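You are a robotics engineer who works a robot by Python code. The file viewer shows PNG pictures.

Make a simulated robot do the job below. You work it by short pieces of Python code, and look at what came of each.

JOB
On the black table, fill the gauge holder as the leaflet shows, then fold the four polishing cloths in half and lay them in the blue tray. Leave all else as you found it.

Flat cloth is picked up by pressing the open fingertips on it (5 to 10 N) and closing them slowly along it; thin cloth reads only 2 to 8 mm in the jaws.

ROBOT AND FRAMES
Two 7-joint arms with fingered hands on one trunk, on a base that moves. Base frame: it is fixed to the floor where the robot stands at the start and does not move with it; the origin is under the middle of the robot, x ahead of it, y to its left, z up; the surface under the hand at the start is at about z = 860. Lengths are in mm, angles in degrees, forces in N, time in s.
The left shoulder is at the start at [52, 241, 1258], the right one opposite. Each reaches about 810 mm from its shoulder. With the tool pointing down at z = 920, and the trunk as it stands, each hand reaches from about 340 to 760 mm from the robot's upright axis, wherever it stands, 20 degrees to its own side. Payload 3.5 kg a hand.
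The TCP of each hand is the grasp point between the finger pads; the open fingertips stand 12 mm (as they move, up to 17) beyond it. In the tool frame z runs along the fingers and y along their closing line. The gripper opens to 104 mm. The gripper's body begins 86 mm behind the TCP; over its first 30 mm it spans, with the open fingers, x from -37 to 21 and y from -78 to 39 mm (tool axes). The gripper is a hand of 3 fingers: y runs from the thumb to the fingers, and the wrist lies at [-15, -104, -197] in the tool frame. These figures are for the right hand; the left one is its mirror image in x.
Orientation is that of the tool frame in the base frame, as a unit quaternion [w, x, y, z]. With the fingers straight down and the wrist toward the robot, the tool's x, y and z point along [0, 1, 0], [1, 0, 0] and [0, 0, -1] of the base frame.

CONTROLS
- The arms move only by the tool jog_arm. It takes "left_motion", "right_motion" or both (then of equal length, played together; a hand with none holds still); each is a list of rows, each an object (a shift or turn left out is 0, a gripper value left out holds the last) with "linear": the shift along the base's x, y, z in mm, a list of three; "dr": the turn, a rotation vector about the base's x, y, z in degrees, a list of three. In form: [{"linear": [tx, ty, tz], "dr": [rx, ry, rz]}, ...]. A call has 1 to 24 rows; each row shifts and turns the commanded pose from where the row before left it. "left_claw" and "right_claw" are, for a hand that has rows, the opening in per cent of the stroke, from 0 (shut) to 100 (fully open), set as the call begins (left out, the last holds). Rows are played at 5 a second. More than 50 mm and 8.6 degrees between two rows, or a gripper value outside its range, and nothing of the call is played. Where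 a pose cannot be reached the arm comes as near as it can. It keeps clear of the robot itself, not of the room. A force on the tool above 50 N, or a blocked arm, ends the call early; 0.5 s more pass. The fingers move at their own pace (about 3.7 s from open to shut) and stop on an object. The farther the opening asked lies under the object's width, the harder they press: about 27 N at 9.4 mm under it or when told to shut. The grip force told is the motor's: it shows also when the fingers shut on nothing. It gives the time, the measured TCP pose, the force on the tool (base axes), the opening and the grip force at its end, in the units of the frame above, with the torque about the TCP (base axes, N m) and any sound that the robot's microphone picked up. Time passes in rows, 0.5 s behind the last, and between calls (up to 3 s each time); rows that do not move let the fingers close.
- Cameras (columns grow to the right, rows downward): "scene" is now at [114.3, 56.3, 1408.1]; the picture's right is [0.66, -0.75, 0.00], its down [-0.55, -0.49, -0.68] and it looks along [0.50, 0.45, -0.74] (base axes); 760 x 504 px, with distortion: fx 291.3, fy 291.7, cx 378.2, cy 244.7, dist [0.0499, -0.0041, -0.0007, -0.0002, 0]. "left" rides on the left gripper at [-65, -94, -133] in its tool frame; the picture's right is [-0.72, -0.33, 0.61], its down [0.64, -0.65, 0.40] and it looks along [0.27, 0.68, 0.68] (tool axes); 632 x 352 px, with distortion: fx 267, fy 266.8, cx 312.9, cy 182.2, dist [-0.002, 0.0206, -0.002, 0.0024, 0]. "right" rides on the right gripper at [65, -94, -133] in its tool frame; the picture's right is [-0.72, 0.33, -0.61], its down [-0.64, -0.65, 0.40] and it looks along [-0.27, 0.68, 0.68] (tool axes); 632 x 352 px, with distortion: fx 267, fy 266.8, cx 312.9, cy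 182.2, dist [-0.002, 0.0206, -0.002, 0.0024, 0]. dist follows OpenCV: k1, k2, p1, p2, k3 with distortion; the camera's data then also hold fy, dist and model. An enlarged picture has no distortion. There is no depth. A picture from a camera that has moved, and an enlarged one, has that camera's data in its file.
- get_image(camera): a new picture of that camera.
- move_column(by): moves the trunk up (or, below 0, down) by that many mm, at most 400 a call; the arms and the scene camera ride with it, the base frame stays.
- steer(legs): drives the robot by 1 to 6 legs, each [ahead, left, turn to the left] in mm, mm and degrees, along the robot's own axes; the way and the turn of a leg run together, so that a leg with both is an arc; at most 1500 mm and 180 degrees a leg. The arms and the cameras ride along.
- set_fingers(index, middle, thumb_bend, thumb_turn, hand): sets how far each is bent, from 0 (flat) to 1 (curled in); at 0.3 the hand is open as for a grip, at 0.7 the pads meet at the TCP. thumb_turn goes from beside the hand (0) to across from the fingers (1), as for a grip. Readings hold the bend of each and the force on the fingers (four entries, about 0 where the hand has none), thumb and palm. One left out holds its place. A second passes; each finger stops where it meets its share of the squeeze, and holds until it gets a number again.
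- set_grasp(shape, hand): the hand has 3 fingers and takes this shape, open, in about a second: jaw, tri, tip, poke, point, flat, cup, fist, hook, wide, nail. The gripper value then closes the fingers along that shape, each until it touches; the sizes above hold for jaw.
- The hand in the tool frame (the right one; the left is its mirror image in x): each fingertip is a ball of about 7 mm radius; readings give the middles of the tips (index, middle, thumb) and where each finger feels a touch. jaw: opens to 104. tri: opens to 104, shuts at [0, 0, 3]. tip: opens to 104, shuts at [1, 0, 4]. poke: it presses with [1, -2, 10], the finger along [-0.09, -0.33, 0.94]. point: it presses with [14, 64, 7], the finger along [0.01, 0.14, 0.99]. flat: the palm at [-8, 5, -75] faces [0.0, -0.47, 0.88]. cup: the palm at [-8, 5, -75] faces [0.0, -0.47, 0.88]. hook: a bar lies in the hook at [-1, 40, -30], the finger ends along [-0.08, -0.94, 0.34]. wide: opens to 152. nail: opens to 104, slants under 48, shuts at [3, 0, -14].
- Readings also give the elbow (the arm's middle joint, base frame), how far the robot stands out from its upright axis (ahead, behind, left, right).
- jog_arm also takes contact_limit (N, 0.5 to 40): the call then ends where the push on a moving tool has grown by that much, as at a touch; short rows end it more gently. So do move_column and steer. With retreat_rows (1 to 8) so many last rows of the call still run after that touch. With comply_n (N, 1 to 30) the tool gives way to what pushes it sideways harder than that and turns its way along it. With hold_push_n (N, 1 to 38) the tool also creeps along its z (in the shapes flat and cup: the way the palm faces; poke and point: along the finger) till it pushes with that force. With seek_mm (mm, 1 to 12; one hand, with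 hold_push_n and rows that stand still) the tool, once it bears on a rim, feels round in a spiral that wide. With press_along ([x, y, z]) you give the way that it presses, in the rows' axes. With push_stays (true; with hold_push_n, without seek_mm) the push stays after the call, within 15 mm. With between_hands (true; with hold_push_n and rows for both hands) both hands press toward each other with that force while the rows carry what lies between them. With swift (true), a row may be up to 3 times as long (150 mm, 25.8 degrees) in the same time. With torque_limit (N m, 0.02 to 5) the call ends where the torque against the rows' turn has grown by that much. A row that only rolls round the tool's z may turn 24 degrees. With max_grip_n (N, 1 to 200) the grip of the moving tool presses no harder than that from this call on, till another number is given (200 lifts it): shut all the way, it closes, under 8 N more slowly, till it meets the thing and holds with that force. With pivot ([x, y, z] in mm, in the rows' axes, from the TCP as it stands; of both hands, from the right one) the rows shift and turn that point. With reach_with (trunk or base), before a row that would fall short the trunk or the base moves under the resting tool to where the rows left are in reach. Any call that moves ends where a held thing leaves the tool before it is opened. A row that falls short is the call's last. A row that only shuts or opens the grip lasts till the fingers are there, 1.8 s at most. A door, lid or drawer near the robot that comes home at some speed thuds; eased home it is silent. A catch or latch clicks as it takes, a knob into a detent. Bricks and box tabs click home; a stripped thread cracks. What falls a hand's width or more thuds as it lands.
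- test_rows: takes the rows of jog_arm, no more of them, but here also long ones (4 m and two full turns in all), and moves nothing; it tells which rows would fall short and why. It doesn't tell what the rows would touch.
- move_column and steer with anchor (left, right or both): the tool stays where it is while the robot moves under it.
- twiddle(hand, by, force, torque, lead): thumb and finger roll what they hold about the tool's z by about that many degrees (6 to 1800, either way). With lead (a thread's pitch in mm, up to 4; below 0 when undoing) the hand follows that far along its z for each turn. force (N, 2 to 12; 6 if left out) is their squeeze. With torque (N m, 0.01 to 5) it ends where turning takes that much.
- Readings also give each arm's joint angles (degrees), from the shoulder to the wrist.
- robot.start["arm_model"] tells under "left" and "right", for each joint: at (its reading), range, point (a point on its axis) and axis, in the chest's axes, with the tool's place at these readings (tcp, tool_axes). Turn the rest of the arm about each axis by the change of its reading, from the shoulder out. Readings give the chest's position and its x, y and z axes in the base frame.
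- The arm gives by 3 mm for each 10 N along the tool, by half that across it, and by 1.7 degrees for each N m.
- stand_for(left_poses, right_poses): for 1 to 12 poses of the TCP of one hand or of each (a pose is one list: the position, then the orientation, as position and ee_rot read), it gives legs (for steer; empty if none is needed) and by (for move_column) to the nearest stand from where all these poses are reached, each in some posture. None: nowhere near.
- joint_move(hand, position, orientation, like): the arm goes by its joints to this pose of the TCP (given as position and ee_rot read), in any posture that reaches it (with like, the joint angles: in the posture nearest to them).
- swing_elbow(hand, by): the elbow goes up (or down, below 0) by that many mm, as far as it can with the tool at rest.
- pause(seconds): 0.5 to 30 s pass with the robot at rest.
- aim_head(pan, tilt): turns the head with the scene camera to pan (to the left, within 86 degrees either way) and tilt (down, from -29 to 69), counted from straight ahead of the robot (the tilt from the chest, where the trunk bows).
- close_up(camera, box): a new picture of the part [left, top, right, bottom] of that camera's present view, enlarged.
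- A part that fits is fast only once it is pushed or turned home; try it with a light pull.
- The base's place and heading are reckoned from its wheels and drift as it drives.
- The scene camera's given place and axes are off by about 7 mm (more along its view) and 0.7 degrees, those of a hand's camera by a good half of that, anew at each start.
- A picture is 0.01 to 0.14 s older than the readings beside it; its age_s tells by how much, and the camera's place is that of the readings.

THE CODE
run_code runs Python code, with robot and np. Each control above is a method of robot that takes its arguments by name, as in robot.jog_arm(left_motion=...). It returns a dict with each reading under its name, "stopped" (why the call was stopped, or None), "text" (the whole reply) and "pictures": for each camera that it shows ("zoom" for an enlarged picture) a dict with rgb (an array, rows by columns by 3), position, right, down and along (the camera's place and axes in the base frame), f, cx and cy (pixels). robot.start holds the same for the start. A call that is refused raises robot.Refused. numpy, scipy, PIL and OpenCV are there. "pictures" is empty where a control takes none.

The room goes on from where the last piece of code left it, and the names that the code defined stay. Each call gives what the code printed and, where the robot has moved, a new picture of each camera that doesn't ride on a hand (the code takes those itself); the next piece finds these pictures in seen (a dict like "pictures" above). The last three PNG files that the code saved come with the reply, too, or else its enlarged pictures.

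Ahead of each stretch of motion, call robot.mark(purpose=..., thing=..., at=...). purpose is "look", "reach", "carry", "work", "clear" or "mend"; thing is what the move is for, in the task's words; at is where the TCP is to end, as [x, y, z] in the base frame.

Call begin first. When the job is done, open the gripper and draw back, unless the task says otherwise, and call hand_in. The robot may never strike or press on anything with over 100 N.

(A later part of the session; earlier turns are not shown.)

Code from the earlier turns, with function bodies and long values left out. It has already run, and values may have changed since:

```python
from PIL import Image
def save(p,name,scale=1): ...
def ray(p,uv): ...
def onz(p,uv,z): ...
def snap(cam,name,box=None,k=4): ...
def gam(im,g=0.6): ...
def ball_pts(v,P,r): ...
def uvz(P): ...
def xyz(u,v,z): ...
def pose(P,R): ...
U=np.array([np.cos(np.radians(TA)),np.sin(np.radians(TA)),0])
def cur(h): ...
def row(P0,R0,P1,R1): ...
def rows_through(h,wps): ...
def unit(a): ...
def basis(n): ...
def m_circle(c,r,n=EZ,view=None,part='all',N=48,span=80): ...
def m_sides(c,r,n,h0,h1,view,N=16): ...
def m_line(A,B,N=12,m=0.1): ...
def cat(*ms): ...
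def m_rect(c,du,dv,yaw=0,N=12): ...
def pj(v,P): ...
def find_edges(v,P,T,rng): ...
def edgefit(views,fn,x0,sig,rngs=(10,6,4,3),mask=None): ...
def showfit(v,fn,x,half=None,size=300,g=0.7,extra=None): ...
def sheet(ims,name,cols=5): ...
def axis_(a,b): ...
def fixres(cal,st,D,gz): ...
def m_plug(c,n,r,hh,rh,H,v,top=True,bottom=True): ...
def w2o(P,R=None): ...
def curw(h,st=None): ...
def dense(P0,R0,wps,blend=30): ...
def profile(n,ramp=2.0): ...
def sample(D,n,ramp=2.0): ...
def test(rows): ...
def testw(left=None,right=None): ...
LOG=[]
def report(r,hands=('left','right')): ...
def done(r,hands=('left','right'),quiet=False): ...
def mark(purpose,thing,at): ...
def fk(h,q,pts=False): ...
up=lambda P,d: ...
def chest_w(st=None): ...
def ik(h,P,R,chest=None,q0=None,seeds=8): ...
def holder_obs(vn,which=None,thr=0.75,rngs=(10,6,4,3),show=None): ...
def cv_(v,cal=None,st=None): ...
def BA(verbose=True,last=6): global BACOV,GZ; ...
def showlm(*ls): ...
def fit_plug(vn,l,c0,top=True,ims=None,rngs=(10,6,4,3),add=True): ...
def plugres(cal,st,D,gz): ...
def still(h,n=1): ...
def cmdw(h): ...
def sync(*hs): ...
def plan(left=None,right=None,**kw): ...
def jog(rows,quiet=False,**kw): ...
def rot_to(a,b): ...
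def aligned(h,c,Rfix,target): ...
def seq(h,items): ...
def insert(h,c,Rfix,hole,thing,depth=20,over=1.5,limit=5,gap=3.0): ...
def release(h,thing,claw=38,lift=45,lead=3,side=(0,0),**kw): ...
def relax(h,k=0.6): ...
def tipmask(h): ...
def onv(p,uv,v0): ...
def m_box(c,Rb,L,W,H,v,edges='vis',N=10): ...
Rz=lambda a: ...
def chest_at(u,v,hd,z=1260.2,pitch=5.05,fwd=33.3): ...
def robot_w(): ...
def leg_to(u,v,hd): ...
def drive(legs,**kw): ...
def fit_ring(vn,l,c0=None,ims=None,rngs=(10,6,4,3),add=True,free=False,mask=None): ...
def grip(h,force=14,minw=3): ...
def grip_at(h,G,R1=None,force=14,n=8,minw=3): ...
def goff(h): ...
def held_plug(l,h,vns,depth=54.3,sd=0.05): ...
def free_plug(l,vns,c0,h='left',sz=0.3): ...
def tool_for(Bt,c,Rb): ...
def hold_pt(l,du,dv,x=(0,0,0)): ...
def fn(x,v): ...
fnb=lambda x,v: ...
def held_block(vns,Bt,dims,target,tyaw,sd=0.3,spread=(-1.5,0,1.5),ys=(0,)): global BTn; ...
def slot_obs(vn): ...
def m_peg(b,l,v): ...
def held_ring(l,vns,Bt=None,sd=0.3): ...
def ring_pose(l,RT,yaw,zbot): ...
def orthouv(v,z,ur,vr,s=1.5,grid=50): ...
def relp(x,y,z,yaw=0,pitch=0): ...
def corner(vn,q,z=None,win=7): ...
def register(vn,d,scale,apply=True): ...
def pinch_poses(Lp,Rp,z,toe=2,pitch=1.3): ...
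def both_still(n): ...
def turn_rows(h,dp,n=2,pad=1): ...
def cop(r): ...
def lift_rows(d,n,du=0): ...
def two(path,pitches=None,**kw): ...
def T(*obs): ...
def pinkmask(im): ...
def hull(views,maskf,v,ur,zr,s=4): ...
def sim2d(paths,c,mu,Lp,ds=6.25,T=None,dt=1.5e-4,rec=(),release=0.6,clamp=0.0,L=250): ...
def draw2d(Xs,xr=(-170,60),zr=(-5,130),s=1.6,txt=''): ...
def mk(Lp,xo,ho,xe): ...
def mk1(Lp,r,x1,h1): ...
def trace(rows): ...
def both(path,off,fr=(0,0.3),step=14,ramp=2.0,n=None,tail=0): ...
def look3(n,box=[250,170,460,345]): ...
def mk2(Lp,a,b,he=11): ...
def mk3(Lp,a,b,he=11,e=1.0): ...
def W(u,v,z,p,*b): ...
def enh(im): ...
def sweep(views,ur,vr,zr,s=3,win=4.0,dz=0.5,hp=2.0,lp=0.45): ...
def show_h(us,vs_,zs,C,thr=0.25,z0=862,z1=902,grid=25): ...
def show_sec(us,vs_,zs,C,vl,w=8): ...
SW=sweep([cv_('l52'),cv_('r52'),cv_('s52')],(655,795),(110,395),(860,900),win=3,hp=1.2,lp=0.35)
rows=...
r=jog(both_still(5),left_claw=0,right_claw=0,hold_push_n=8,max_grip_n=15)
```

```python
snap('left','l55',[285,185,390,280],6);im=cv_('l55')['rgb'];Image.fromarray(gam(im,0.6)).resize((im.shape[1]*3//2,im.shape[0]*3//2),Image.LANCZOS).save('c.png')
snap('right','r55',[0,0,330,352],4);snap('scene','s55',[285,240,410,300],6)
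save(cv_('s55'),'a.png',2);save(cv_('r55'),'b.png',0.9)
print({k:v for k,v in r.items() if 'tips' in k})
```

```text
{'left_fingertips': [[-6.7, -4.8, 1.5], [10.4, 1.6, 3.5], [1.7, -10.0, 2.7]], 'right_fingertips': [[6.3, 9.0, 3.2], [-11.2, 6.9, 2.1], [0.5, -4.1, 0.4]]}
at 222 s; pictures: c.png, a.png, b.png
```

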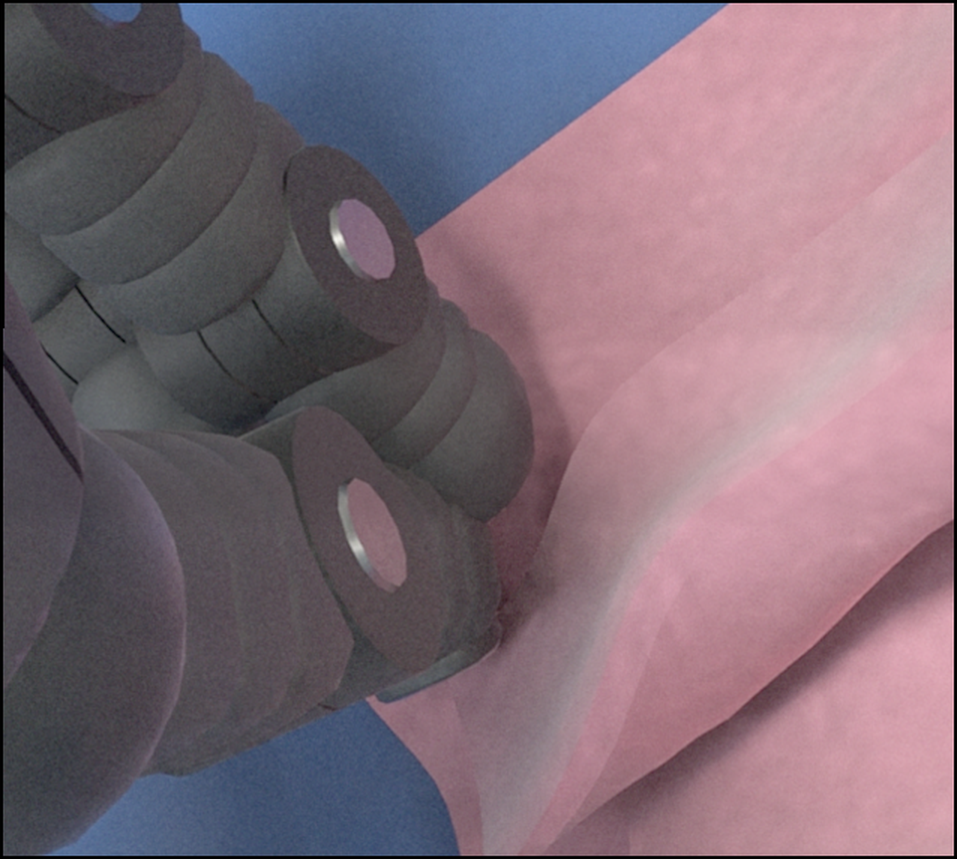

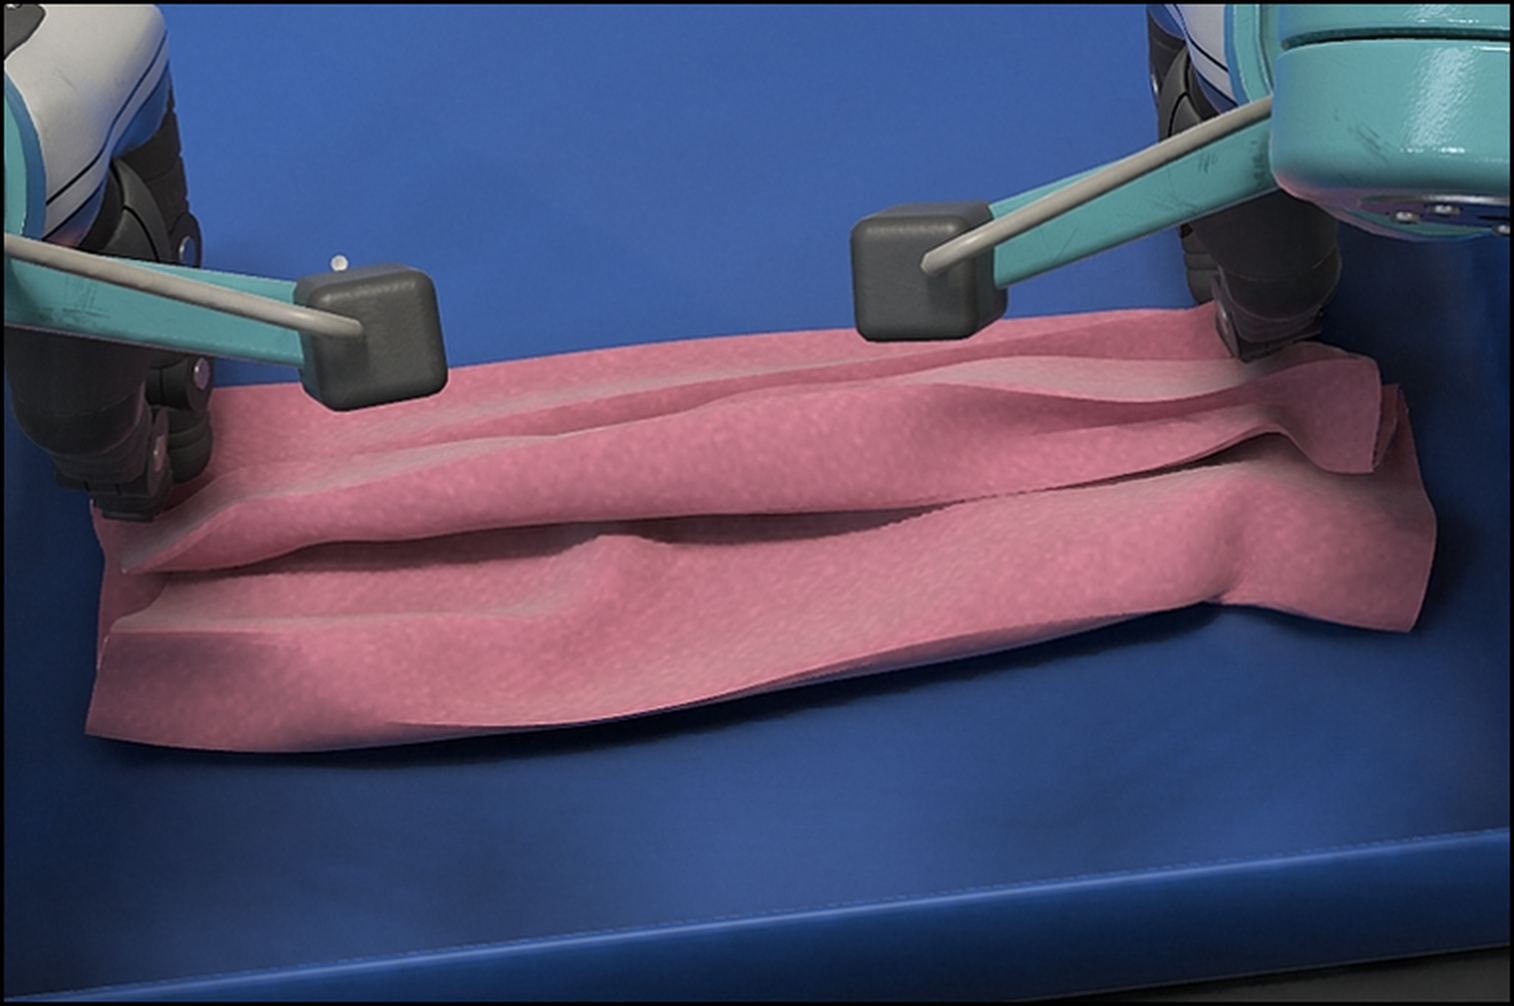

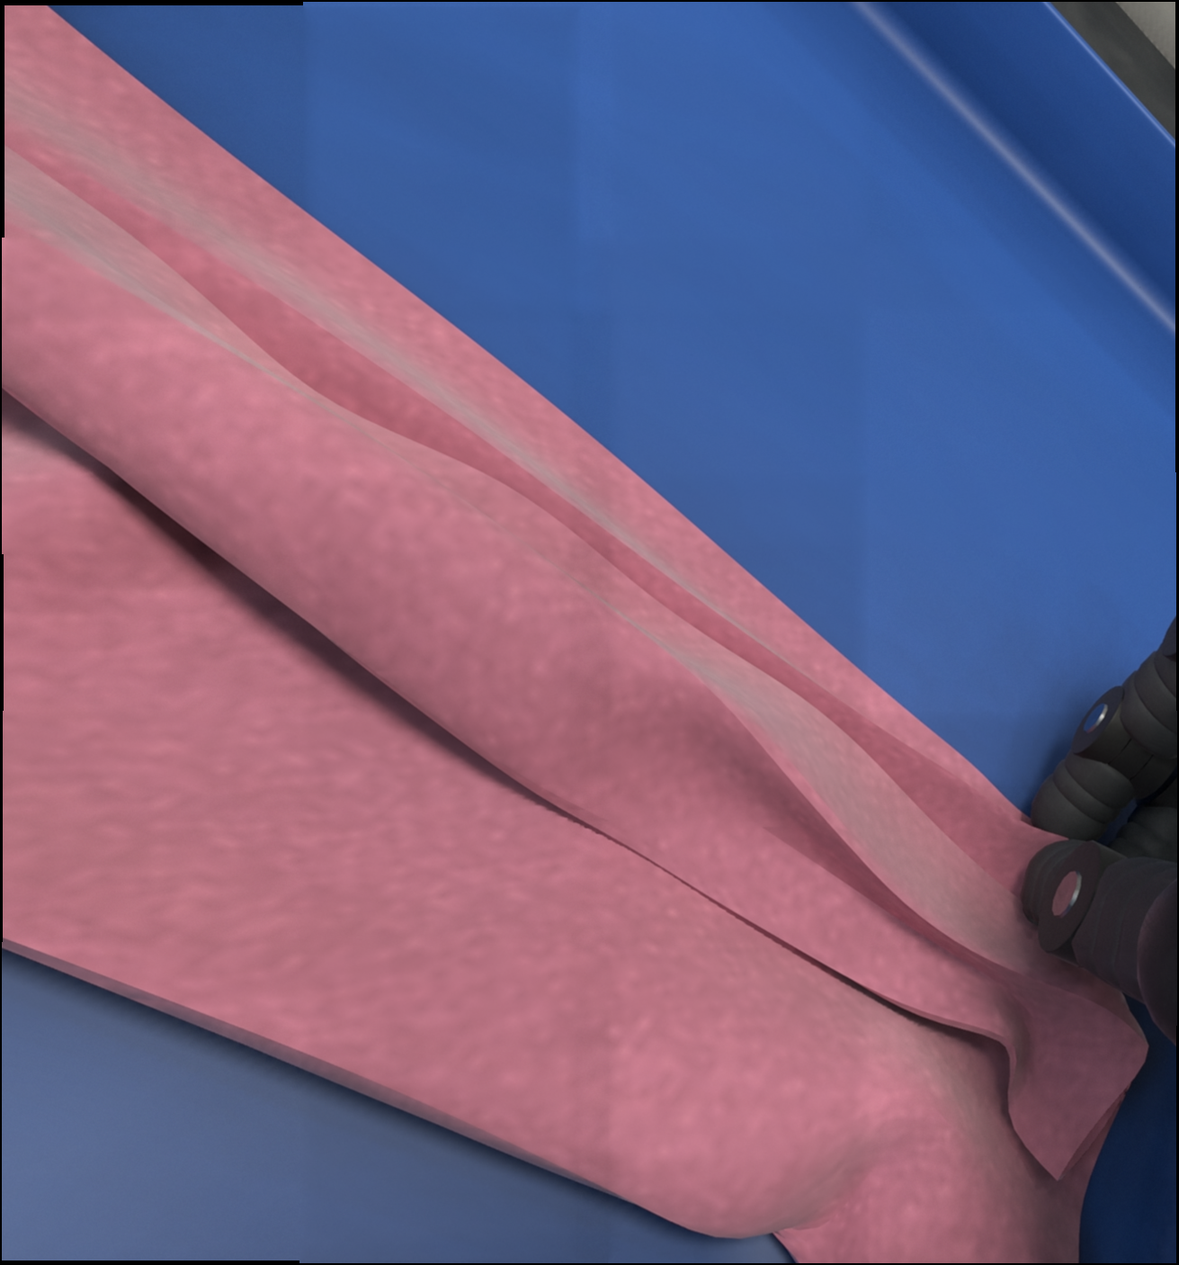

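```python
for r_ in LOG:
    if r_.get('t',0)>168 and r_['left_width']<5: print(r_['t'],r_['left_fingertips'],r_['right_fingertips'])
rows=two([(0,0,904)],step=12,ramp=1.3)
mark('mend','pink polishing cloth',xyz(755,362,900))
r=jog(rows)
S,Lc,Rc=look3(56)
```

```text
170.5 [[-5.8, 2.3, 2.5], [8.9, -3.3, 2.9], [-1.3, -5.3, 0.8]] [[4.9, -3.0, 1.6], [-10.7, 8.3, 2.6], [-3.3, -5.9, -0.1]]
171.9 [[-5.8, 2.3, 2.5], [8.9, -3.3, 2.9], [-1.3, -5.3, 0.8]] [[4.9, -3.0, 1.6], [-10.7, 8.3, 2.6], [-3.9, -6.2, 0.7]]
174.7 [[-5.8, 2.3, 2.5], [8.9, -3.3, 2.9], [-0.6, -4.5, 1.1]] [[4.9, -3.0, 1.6], [-10.7, 8.3, 2.6], [-3.9, -6.2, 0.7]]
180.0 [[-5.8, 2.3, 2.5], [8.9, -3.3, 2.9], [-0.6, -4.5, 1.1]] [[4.9, -3.0, 1.6], [-10.7, 8.3, 2.6], [-3.9, -6.2, 0.7]]
193.3 [[-3.7, 3.6, 3.0], [9.8, 1.3, 1.4], [0.0, -7.9, 0.9]] [[5.2, 6.6, 2.5], [-8.0, -0.5, 4.1], [1.7, -7.4, 1.0]]
195.0 [[-2.3, 3.9, 4.0], [9.8, -1.3, 2.8], [-1.2, -7.7, 1.9]] [[5.2, 6.6, 2.5], [-8.0, -0.5, 4.1], [1.7, -7.4, 1.0]]
199.3 [[-5.5, 3.9, 4.2], [10.0, -2.0, 2.2], [-2.1, -5.5, 2.3]] [[5.2, 6.6, 2.5], [-8.0, -0.5, 4.1], [1.7, -7.4, 1.0]]
202.5 [[-5.5, 3.9, 4.2], [10.0, -2.0, 2.2], [-2.1, -5.5, 2.3]] [[5.2, 6.6, 2.5], [-8.0, -0.5, 4.1], [1.7, -7.4, 1.0]]
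208.2 [[-5.5, 3.9, 4.2], [10.0, -2.0, 2.2], [-2.1, -5.5, 2.3]] [[5.2, 6.6, 2.5], [-8.0, -0.5, 4.1], [3.4, -6.7, 1.3]]
211.2 [[-5.5, 3.9, 4.2], [10.0, -2.0, 2.2], [-2.1, -5.5, 2.3]] [[5.2, 6.6, 2.5], [-8.0, -0.5, 4.1], [3.4, -6.7, 1.3]]
213.2 [[-5.5, 3.9, 4.2], [10.0, -2.0, 2.2], [-2.1, -5.5, 2.3]] [[5.2, 6.6, 2.5], [-8.0, -0.5, 4.1], [3.4, -6.7, 1.3]]
222.0 [[-6.7, -4.8, 1.5], [10.4, 1.6, 3.5], [1.7, -10.0, 2.7]] [[6.3, 9.0, 3.2], [-11.2, 6.9, 2.1], [0.5, -4.1, 0.4]]
t 223.2 stopped: None
  left P [527.3 650.4 899.4] uvz [754.7 362.7 899.4] yaw/pitch/roll [25.5  0.4  0.1] F [0.0, -0.6, -0.3] w 0.0 grip 15.4 ff [0.0, 0.0, 0.0, 0.0, 0.0, 0.0]
     q [63.2, 29.3, -75.0, 90.1, 29.3, -69.7, 64.3] elbow [179.0, 742.0, 1117.0]
  right P [622.7 454.5 899.8] uvz [757.2 144.7 899.8] yaw/pitch/roll [25.1  0.4  0.2] F [-0.8, 0.6, -0.4] w 8.1 grip 14.6 ff [0.0, 0.0, 0.0, 0.0, 0.0, 0.0]
     q [77.3, 24.0, -95.2, 86.4, 36.6, -64.4, 78.1] elbow [505.0, 121.0, 1167.0]
  extra {"left joints allow a turn about the tool's z of": [100.0, -90.0], "right joints allow a turn about the tool's z of": [80.0, -40.0]}
   sync left [ 1.  -0.1  4.6]
   sync right [0.  1.7 4.2]
at 223 s; pictures: scene, a.png, b.png, c.png
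```

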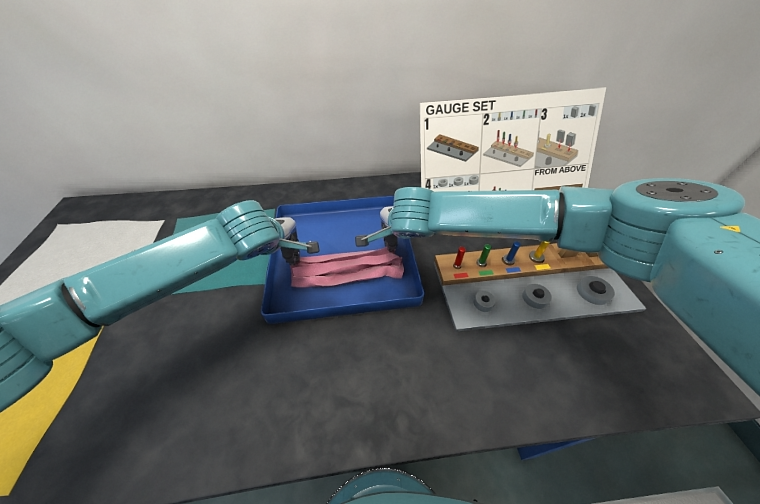

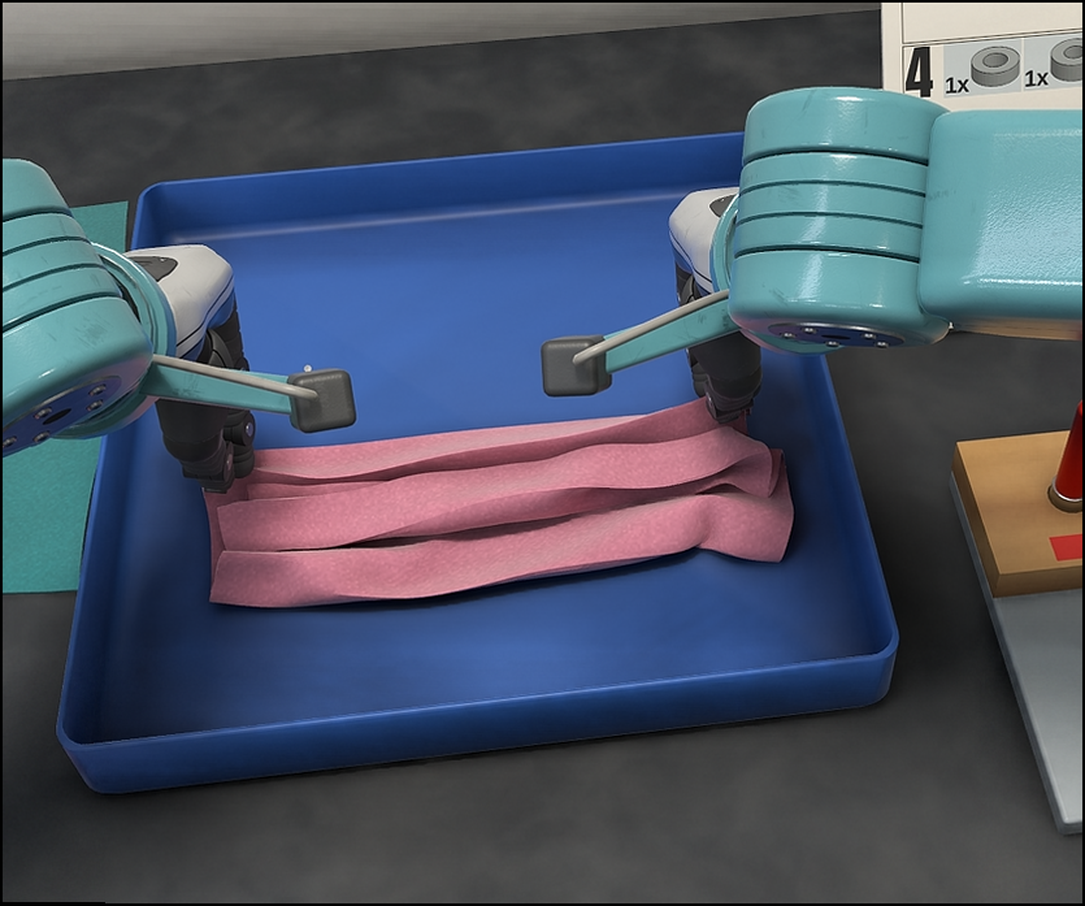

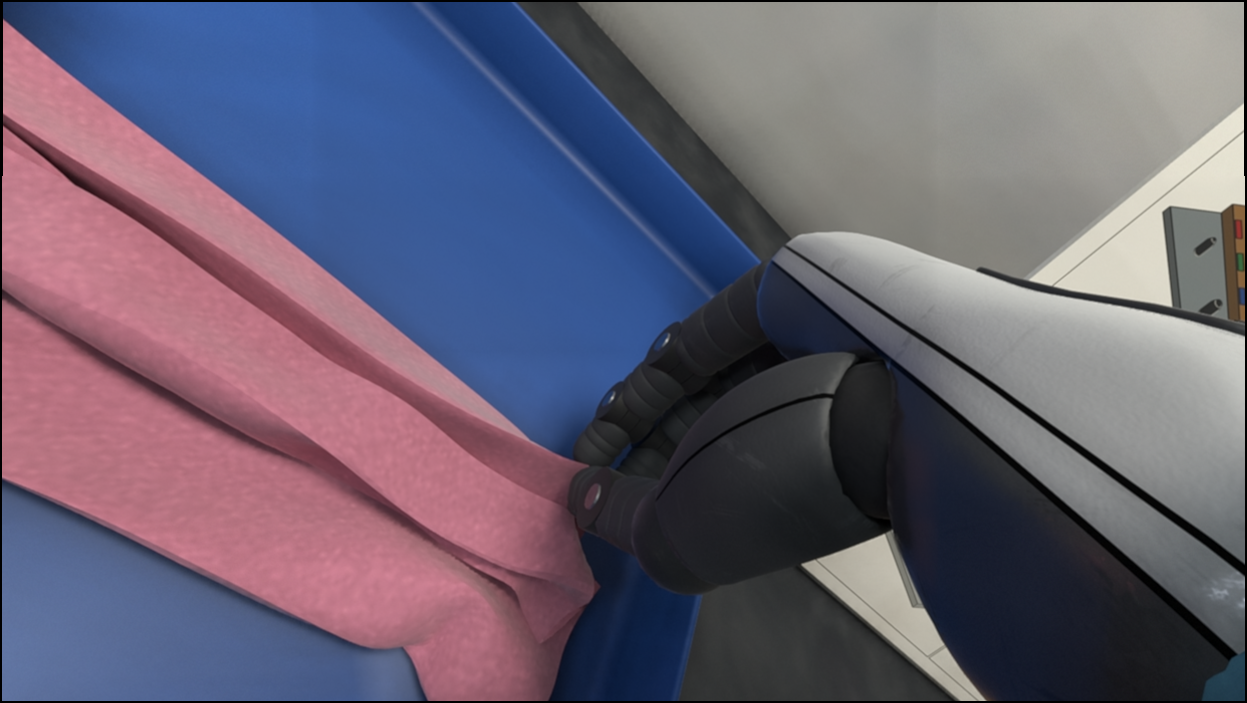

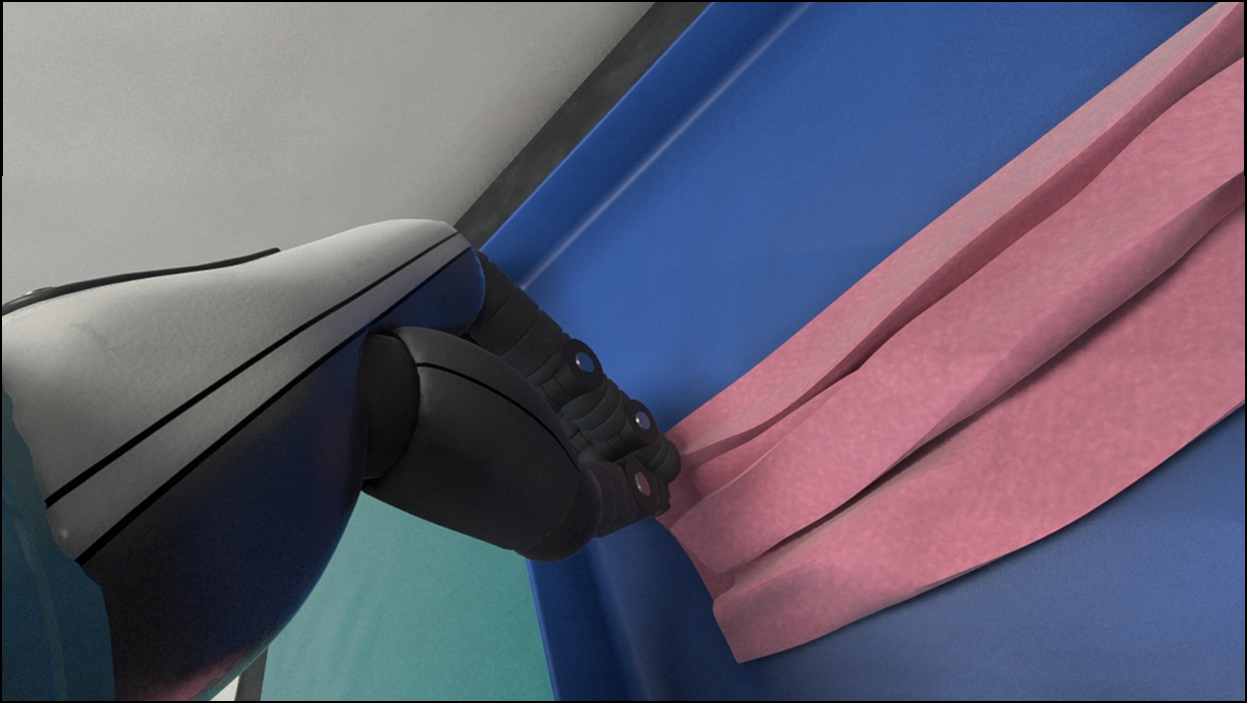

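```python
vL=uvz(cmdw('left')[0])[1];dv=uvz(cmdw('right')[0])[1]-vL;print(vL,dv)
rows=both([(775,vL,1020,3,60),(835,vL+3,1135,6)],(0,dv,0),step=22)
print(len(rows['left_motion']),test(rows));trace(rows)
mark('mend','pink polishing cloth',xyz(835,vL+3,1135))
r=jog(rows)
S,Lc,Rc=look3(57,[250,130,460,330])
```

```text
362.69200779572134 -217.9443265023055
14 every row is in reach
[(756, 906, 3, 0, 218), (759, 923, 2, 0, 218), (762, 943, 1, 0, 218), (765, 964, 0, 0, 218), (770, 983, 0, 0, 218), (775, 1003, 0, 0, 218), (781, 1022, 0, 0, 218), (788, 1041, 0, 0, 218), (796, 1059, 0, 0, 218), (805, 1077, 0, 0, 218), (814, 1095, 0, 0, 218), (824, 1113, 0, 0, 218), (832, 1129, 0, 0, 218), (835, 1135, 0, 0, 218)]
t 226.3 stopped: None
  left P [ 598.8  687.7 1134.8] uvz [ 835.3  365.8 1134.8] yaw/pitch/roll [25.   6.1  0.1] F [0.9, -0.4, 0.0] w 0.0 grip 15.0 ff [0.1, 0.0, 0.0, 0.0, 0.1, 0.0]
     q [87.3, 23.6, -65.3, 79.0, 45.5, -81.0, 48.2] elbow [232.0, 738.0, 1232.0]
  right P [ 691.3  490.8 1134.9] uvz [ 834.7  148.3 1134.9] yaw/pitch/roll [25.6  6.2 -0.1] F [-0.9, -0.2, -0.6] w 8.1 grip 15.4 ff [0.1, 0.1, 0.0, 0.1, 0.0, 0.0]
     q [98.7, 19.5, -83.9, 75.4, 55.3, -73.9, 58.7] elbow [514.0, 150.0, 1281.0]
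  extra {"left joints allow a turn about the tool's z of": [80.0, -70.0], "right joints allow a turn about the tool's z of": [60.0, -80.0]}
at 229 s; pictures: scene, a.png, b.png, c.png
```

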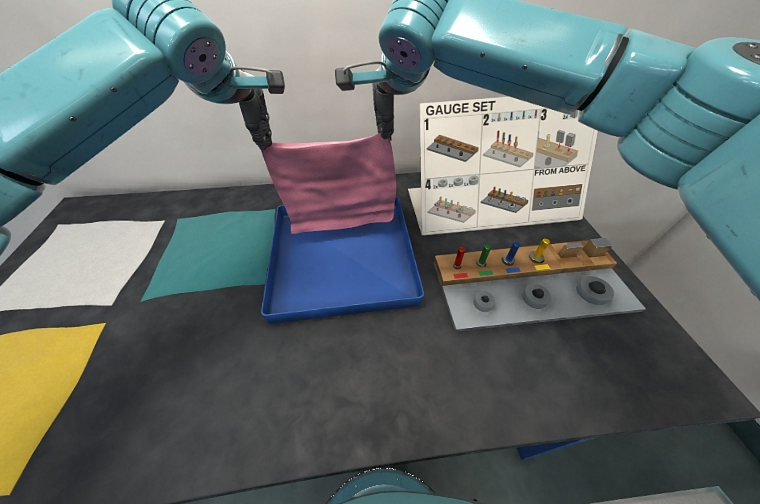

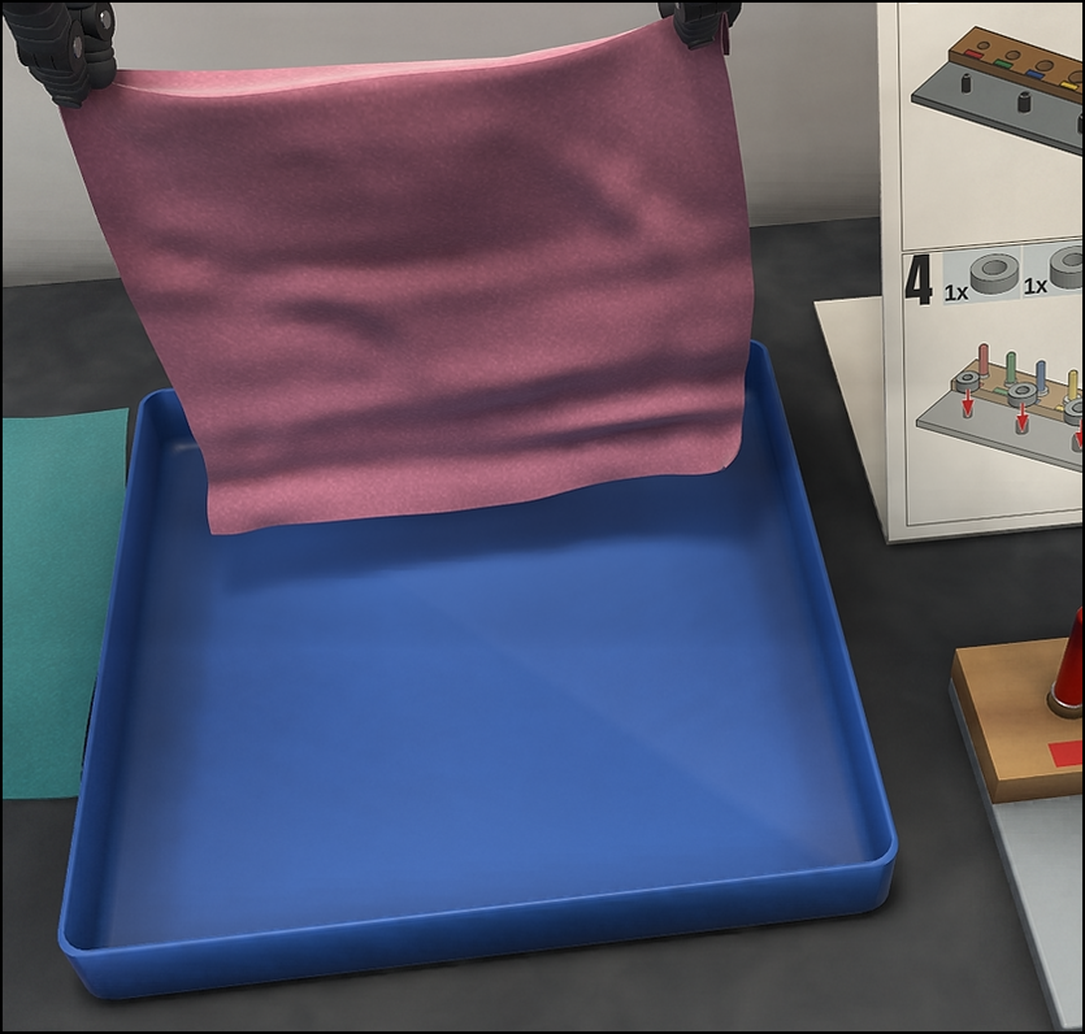

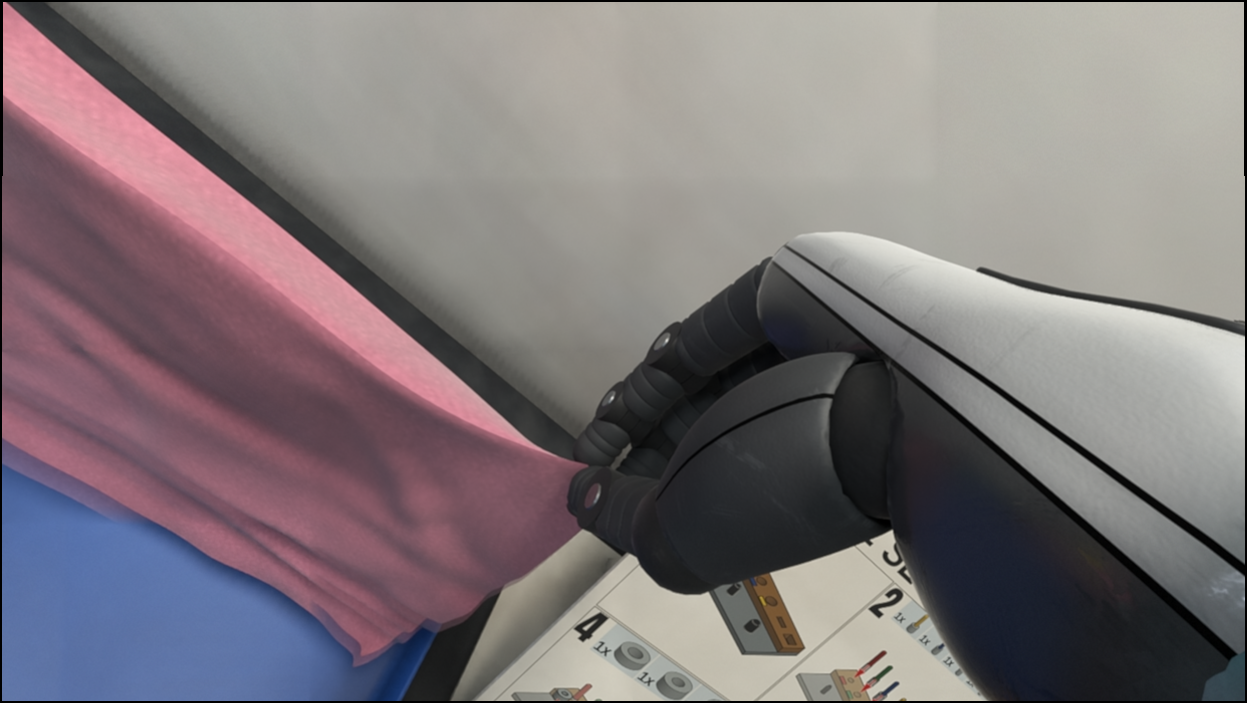

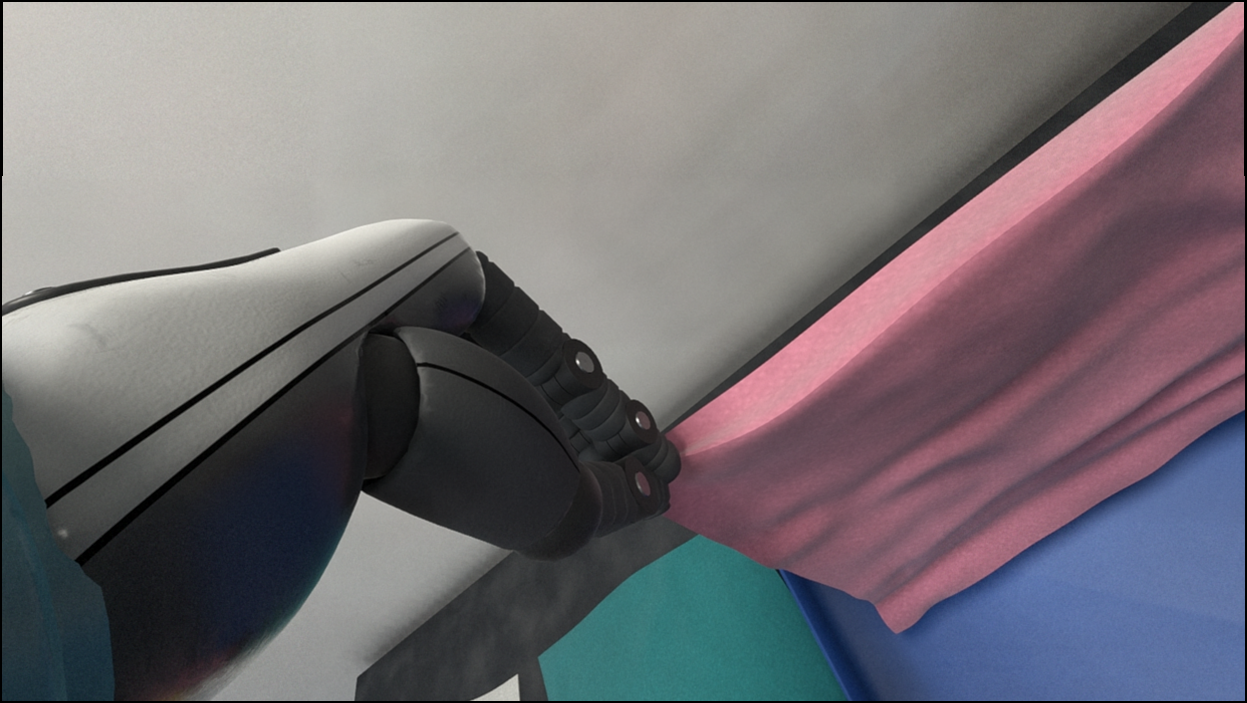

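```python
S,Lc,Rc=look3(58,[255,130,440,250])
print('BL',T((S,np.array([213,534])/1.3*0+pj(S,onz(cv_('s57'),np.array([213,534])/1.3,900))),(Lc,[897,633])))
sheet([hull([S,Lc,Rc],pinkmask,v,(790,900),(1085,1160),3) for v in (345,320,290,260,230,200,175,160)],'c.png',4)
```

```text
BL (array([820.1, 368.1, 910.8]), [0.1, 0.1])
at 229 s; pictures: a.png, b.png, c.png
```

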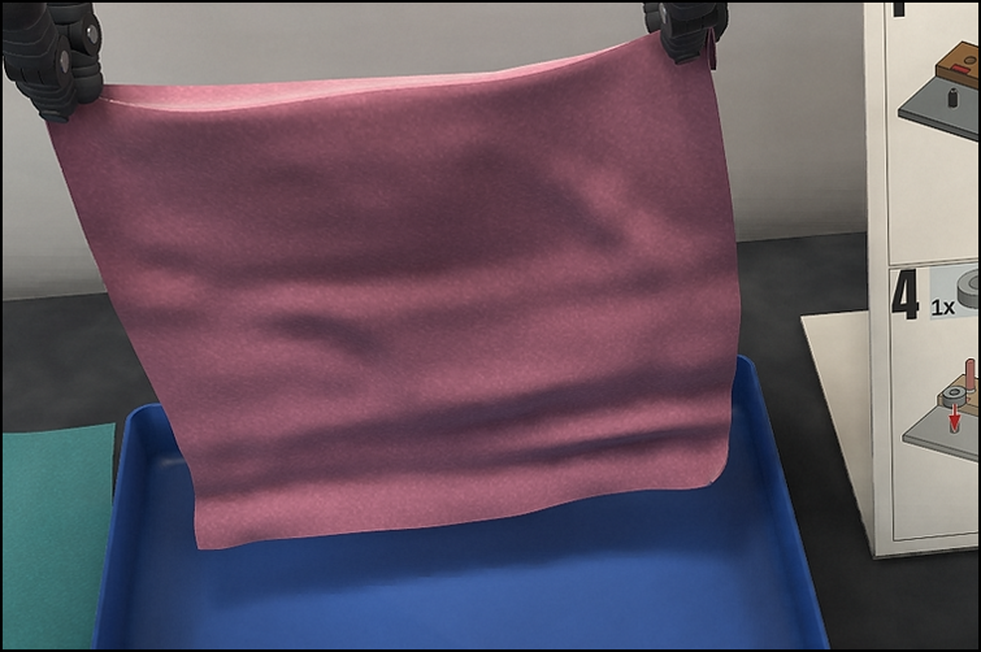

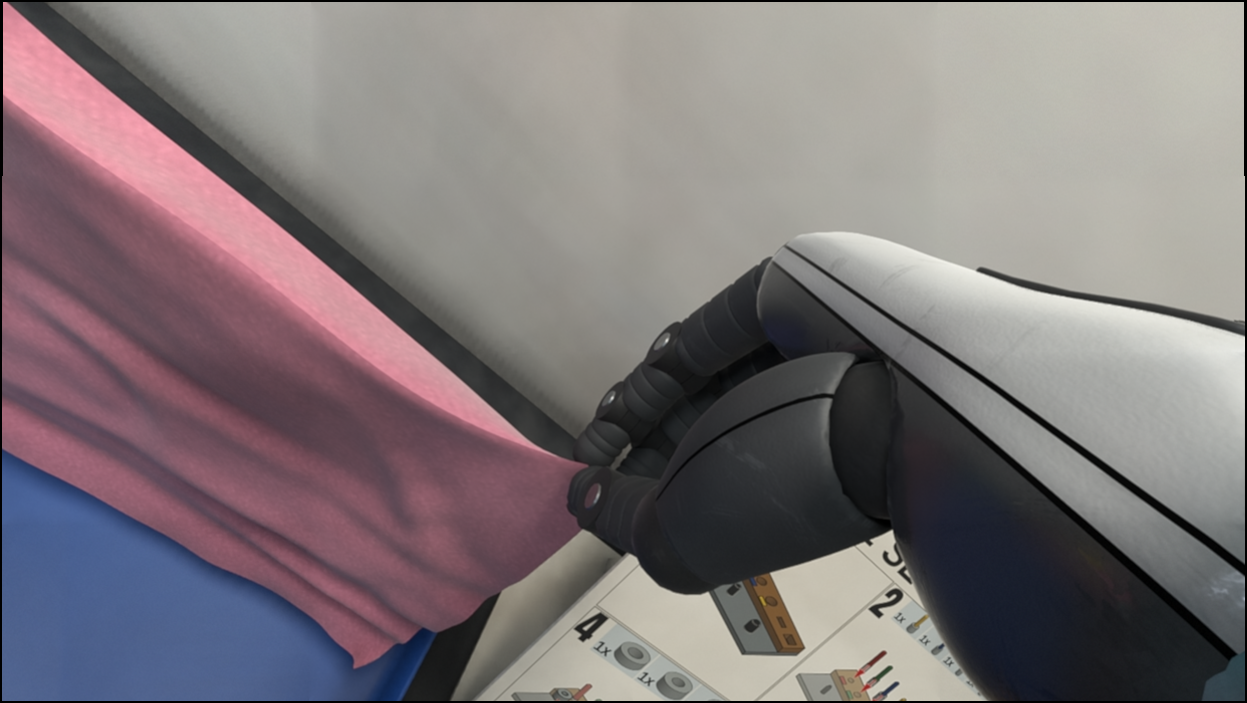

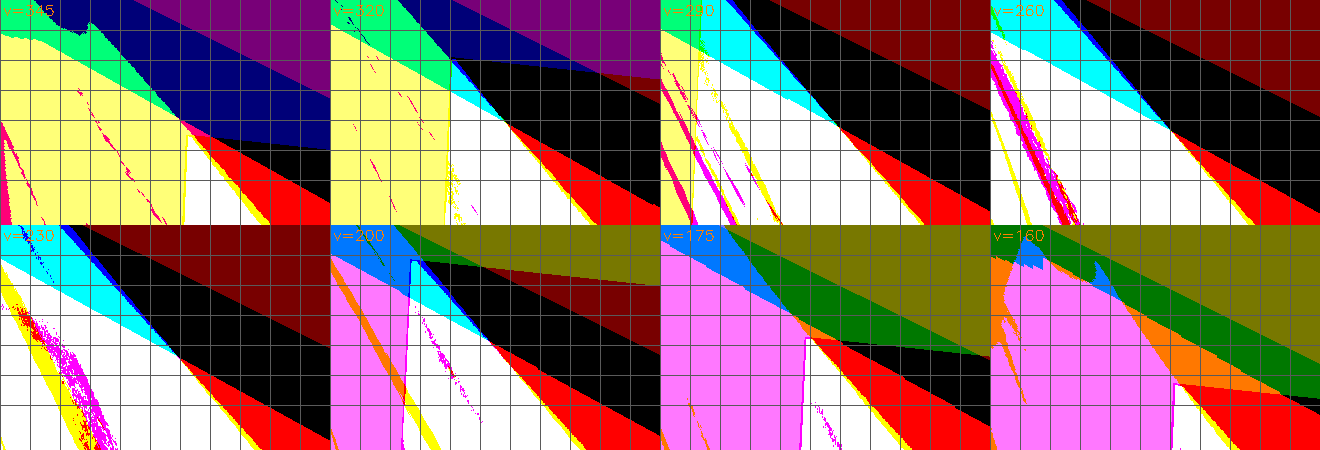

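```python
print('BL',T((S,np.array([198,550])/1.3),(Lc,[897,633])))
print('BR',T((S,np.array([713,484])/1.3),(Rc,[355,668])))
# bottom edge height from scene ray on the plane u=822
for q in [(198,550),(300,538),(400,529),(500,518),(600,494),(690,489),(725,465)]:
    c,d=ray(S,np.array(q)/1.3);d=d[0];t=(822-c@U)/(d@U);print(q,uvz(c+t*d).round(0))
for q in [(47,122),(100,280),(160,400),(195,480),(712,70),(735,230),(738,330),(730,440)]:
    c,d=ray(S,np.array(q)/1.3);d=d[0];t=(833-c@U)/(d@U);print(q,uvz(c+t*d).round(0))
```

```text
BL (array([820.3, 368.7, 910. ]), [0.5, 0.5])
BR (array([811.6, 134.6, 928.6]), [0.7, 0.7])
(198, 550) [822. 370. 908.]
(300, 538) [822. 324. 910.]
(400, 529) [822. 278. 909.]
(500, 518) [822. 232. 910.]
(600, 494) [822. 186. 919.]
(690, 489) [822. 144. 916.]
(725, 465) [822. 128. 929.]
(47, 122) [ 833.  376. 1118.]
(100, 280) [ 833.  376. 1050.]
(160, 400) [833. 368. 988.]
(195, 480) [833. 364. 941.]
(712, 70) [ 833.  137. 1119.]
(735, 230) [ 833.  126. 1048.]
(738, 330) [833. 123. 997.]
(730, 440) [833. 124. 934.]
at 229 s; pictures: none, as the robot has not moved
```

```python
rows=both([(838,370,1090,6,22),(800,370,1064,5,20),(730,370,1050,4,25),(639,370,968,3)],(0,-218,0),fr=(0,0.2),step=15)
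print(len(rows['left_motion']),test(rows));trace(rows)
mark('work','pink polishing cloth',xyz(639,370,968))
r=jog(rows)
S,Lc,Rc=look3(59)
```

```text
21 every row is in reach
[(835, 1130, 0, 0, 218), (836, 1117, 0, 0, 218), (836, 1103, 0, 0, 218), (832, 1091, 0, 0, 218), (824, 1081, 0, 0, 218), (812, 1073, 0, 0, 218), (799, 1066, 0, 0, 218), (786, 1061, 0, 0, 218), (771, 1058, 0, 0, 218), (757, 1055, 0, 0, 218), (743, 1052, 0, 0, 218), (730, 1046, 0, 0, 218), (718, 1039, 0, 0, 218), (707, 1029, 0, 0, 218), (696, 1019, 0, 0, 218), (685, 1009, 0, 0, 218), (674, 999, 0, 0, 218), (663, 990, 0, 0, 218), (652, 980, 0, 0, 218), (643, 971, 0, 0, 218), (639, 968, 0, 0, 218)]
t 233.4 stopped: None
  left P [419.7 607.5 967.5] uvz [639.  369.8 967.5] yaw/pitch/roll [25.1  2.9  0.2] F [0.6, -0.7, 1.0] w 0.0 grip 15.0 ff [0.1, 0.0, 0.0, 0.0, 0.0, 0.0]
     q [62.7, 41.4, -75.0, 126.1, 27.2, -89.5, 77.0] elbow [130.0, 780.0, 1133.0]
  right P [512.4 410.7 967.9] uvz [638.8 152.3 967.9] yaw/pitch/roll [25.5  3.1 -0.4] F [0.0, 0.9, -0.3] w 8.1 grip 15.4 ff [0.1, 0.0, 0.1, 0.1, 0.1, 0.0]
     q [82.5, 31.3, -96.9, 121.6, 33.6, -87.0, 94.7] elbow [514.0, 85.0, 1195.0]
  extra {"left joints allow a turn about the tool's z of": [240.0, -90.0], "right joints allow a turn about the tool's z of": [90.0, -70.0]}
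at 235 s; pictures: scene, a.png, b.png, c.png
```

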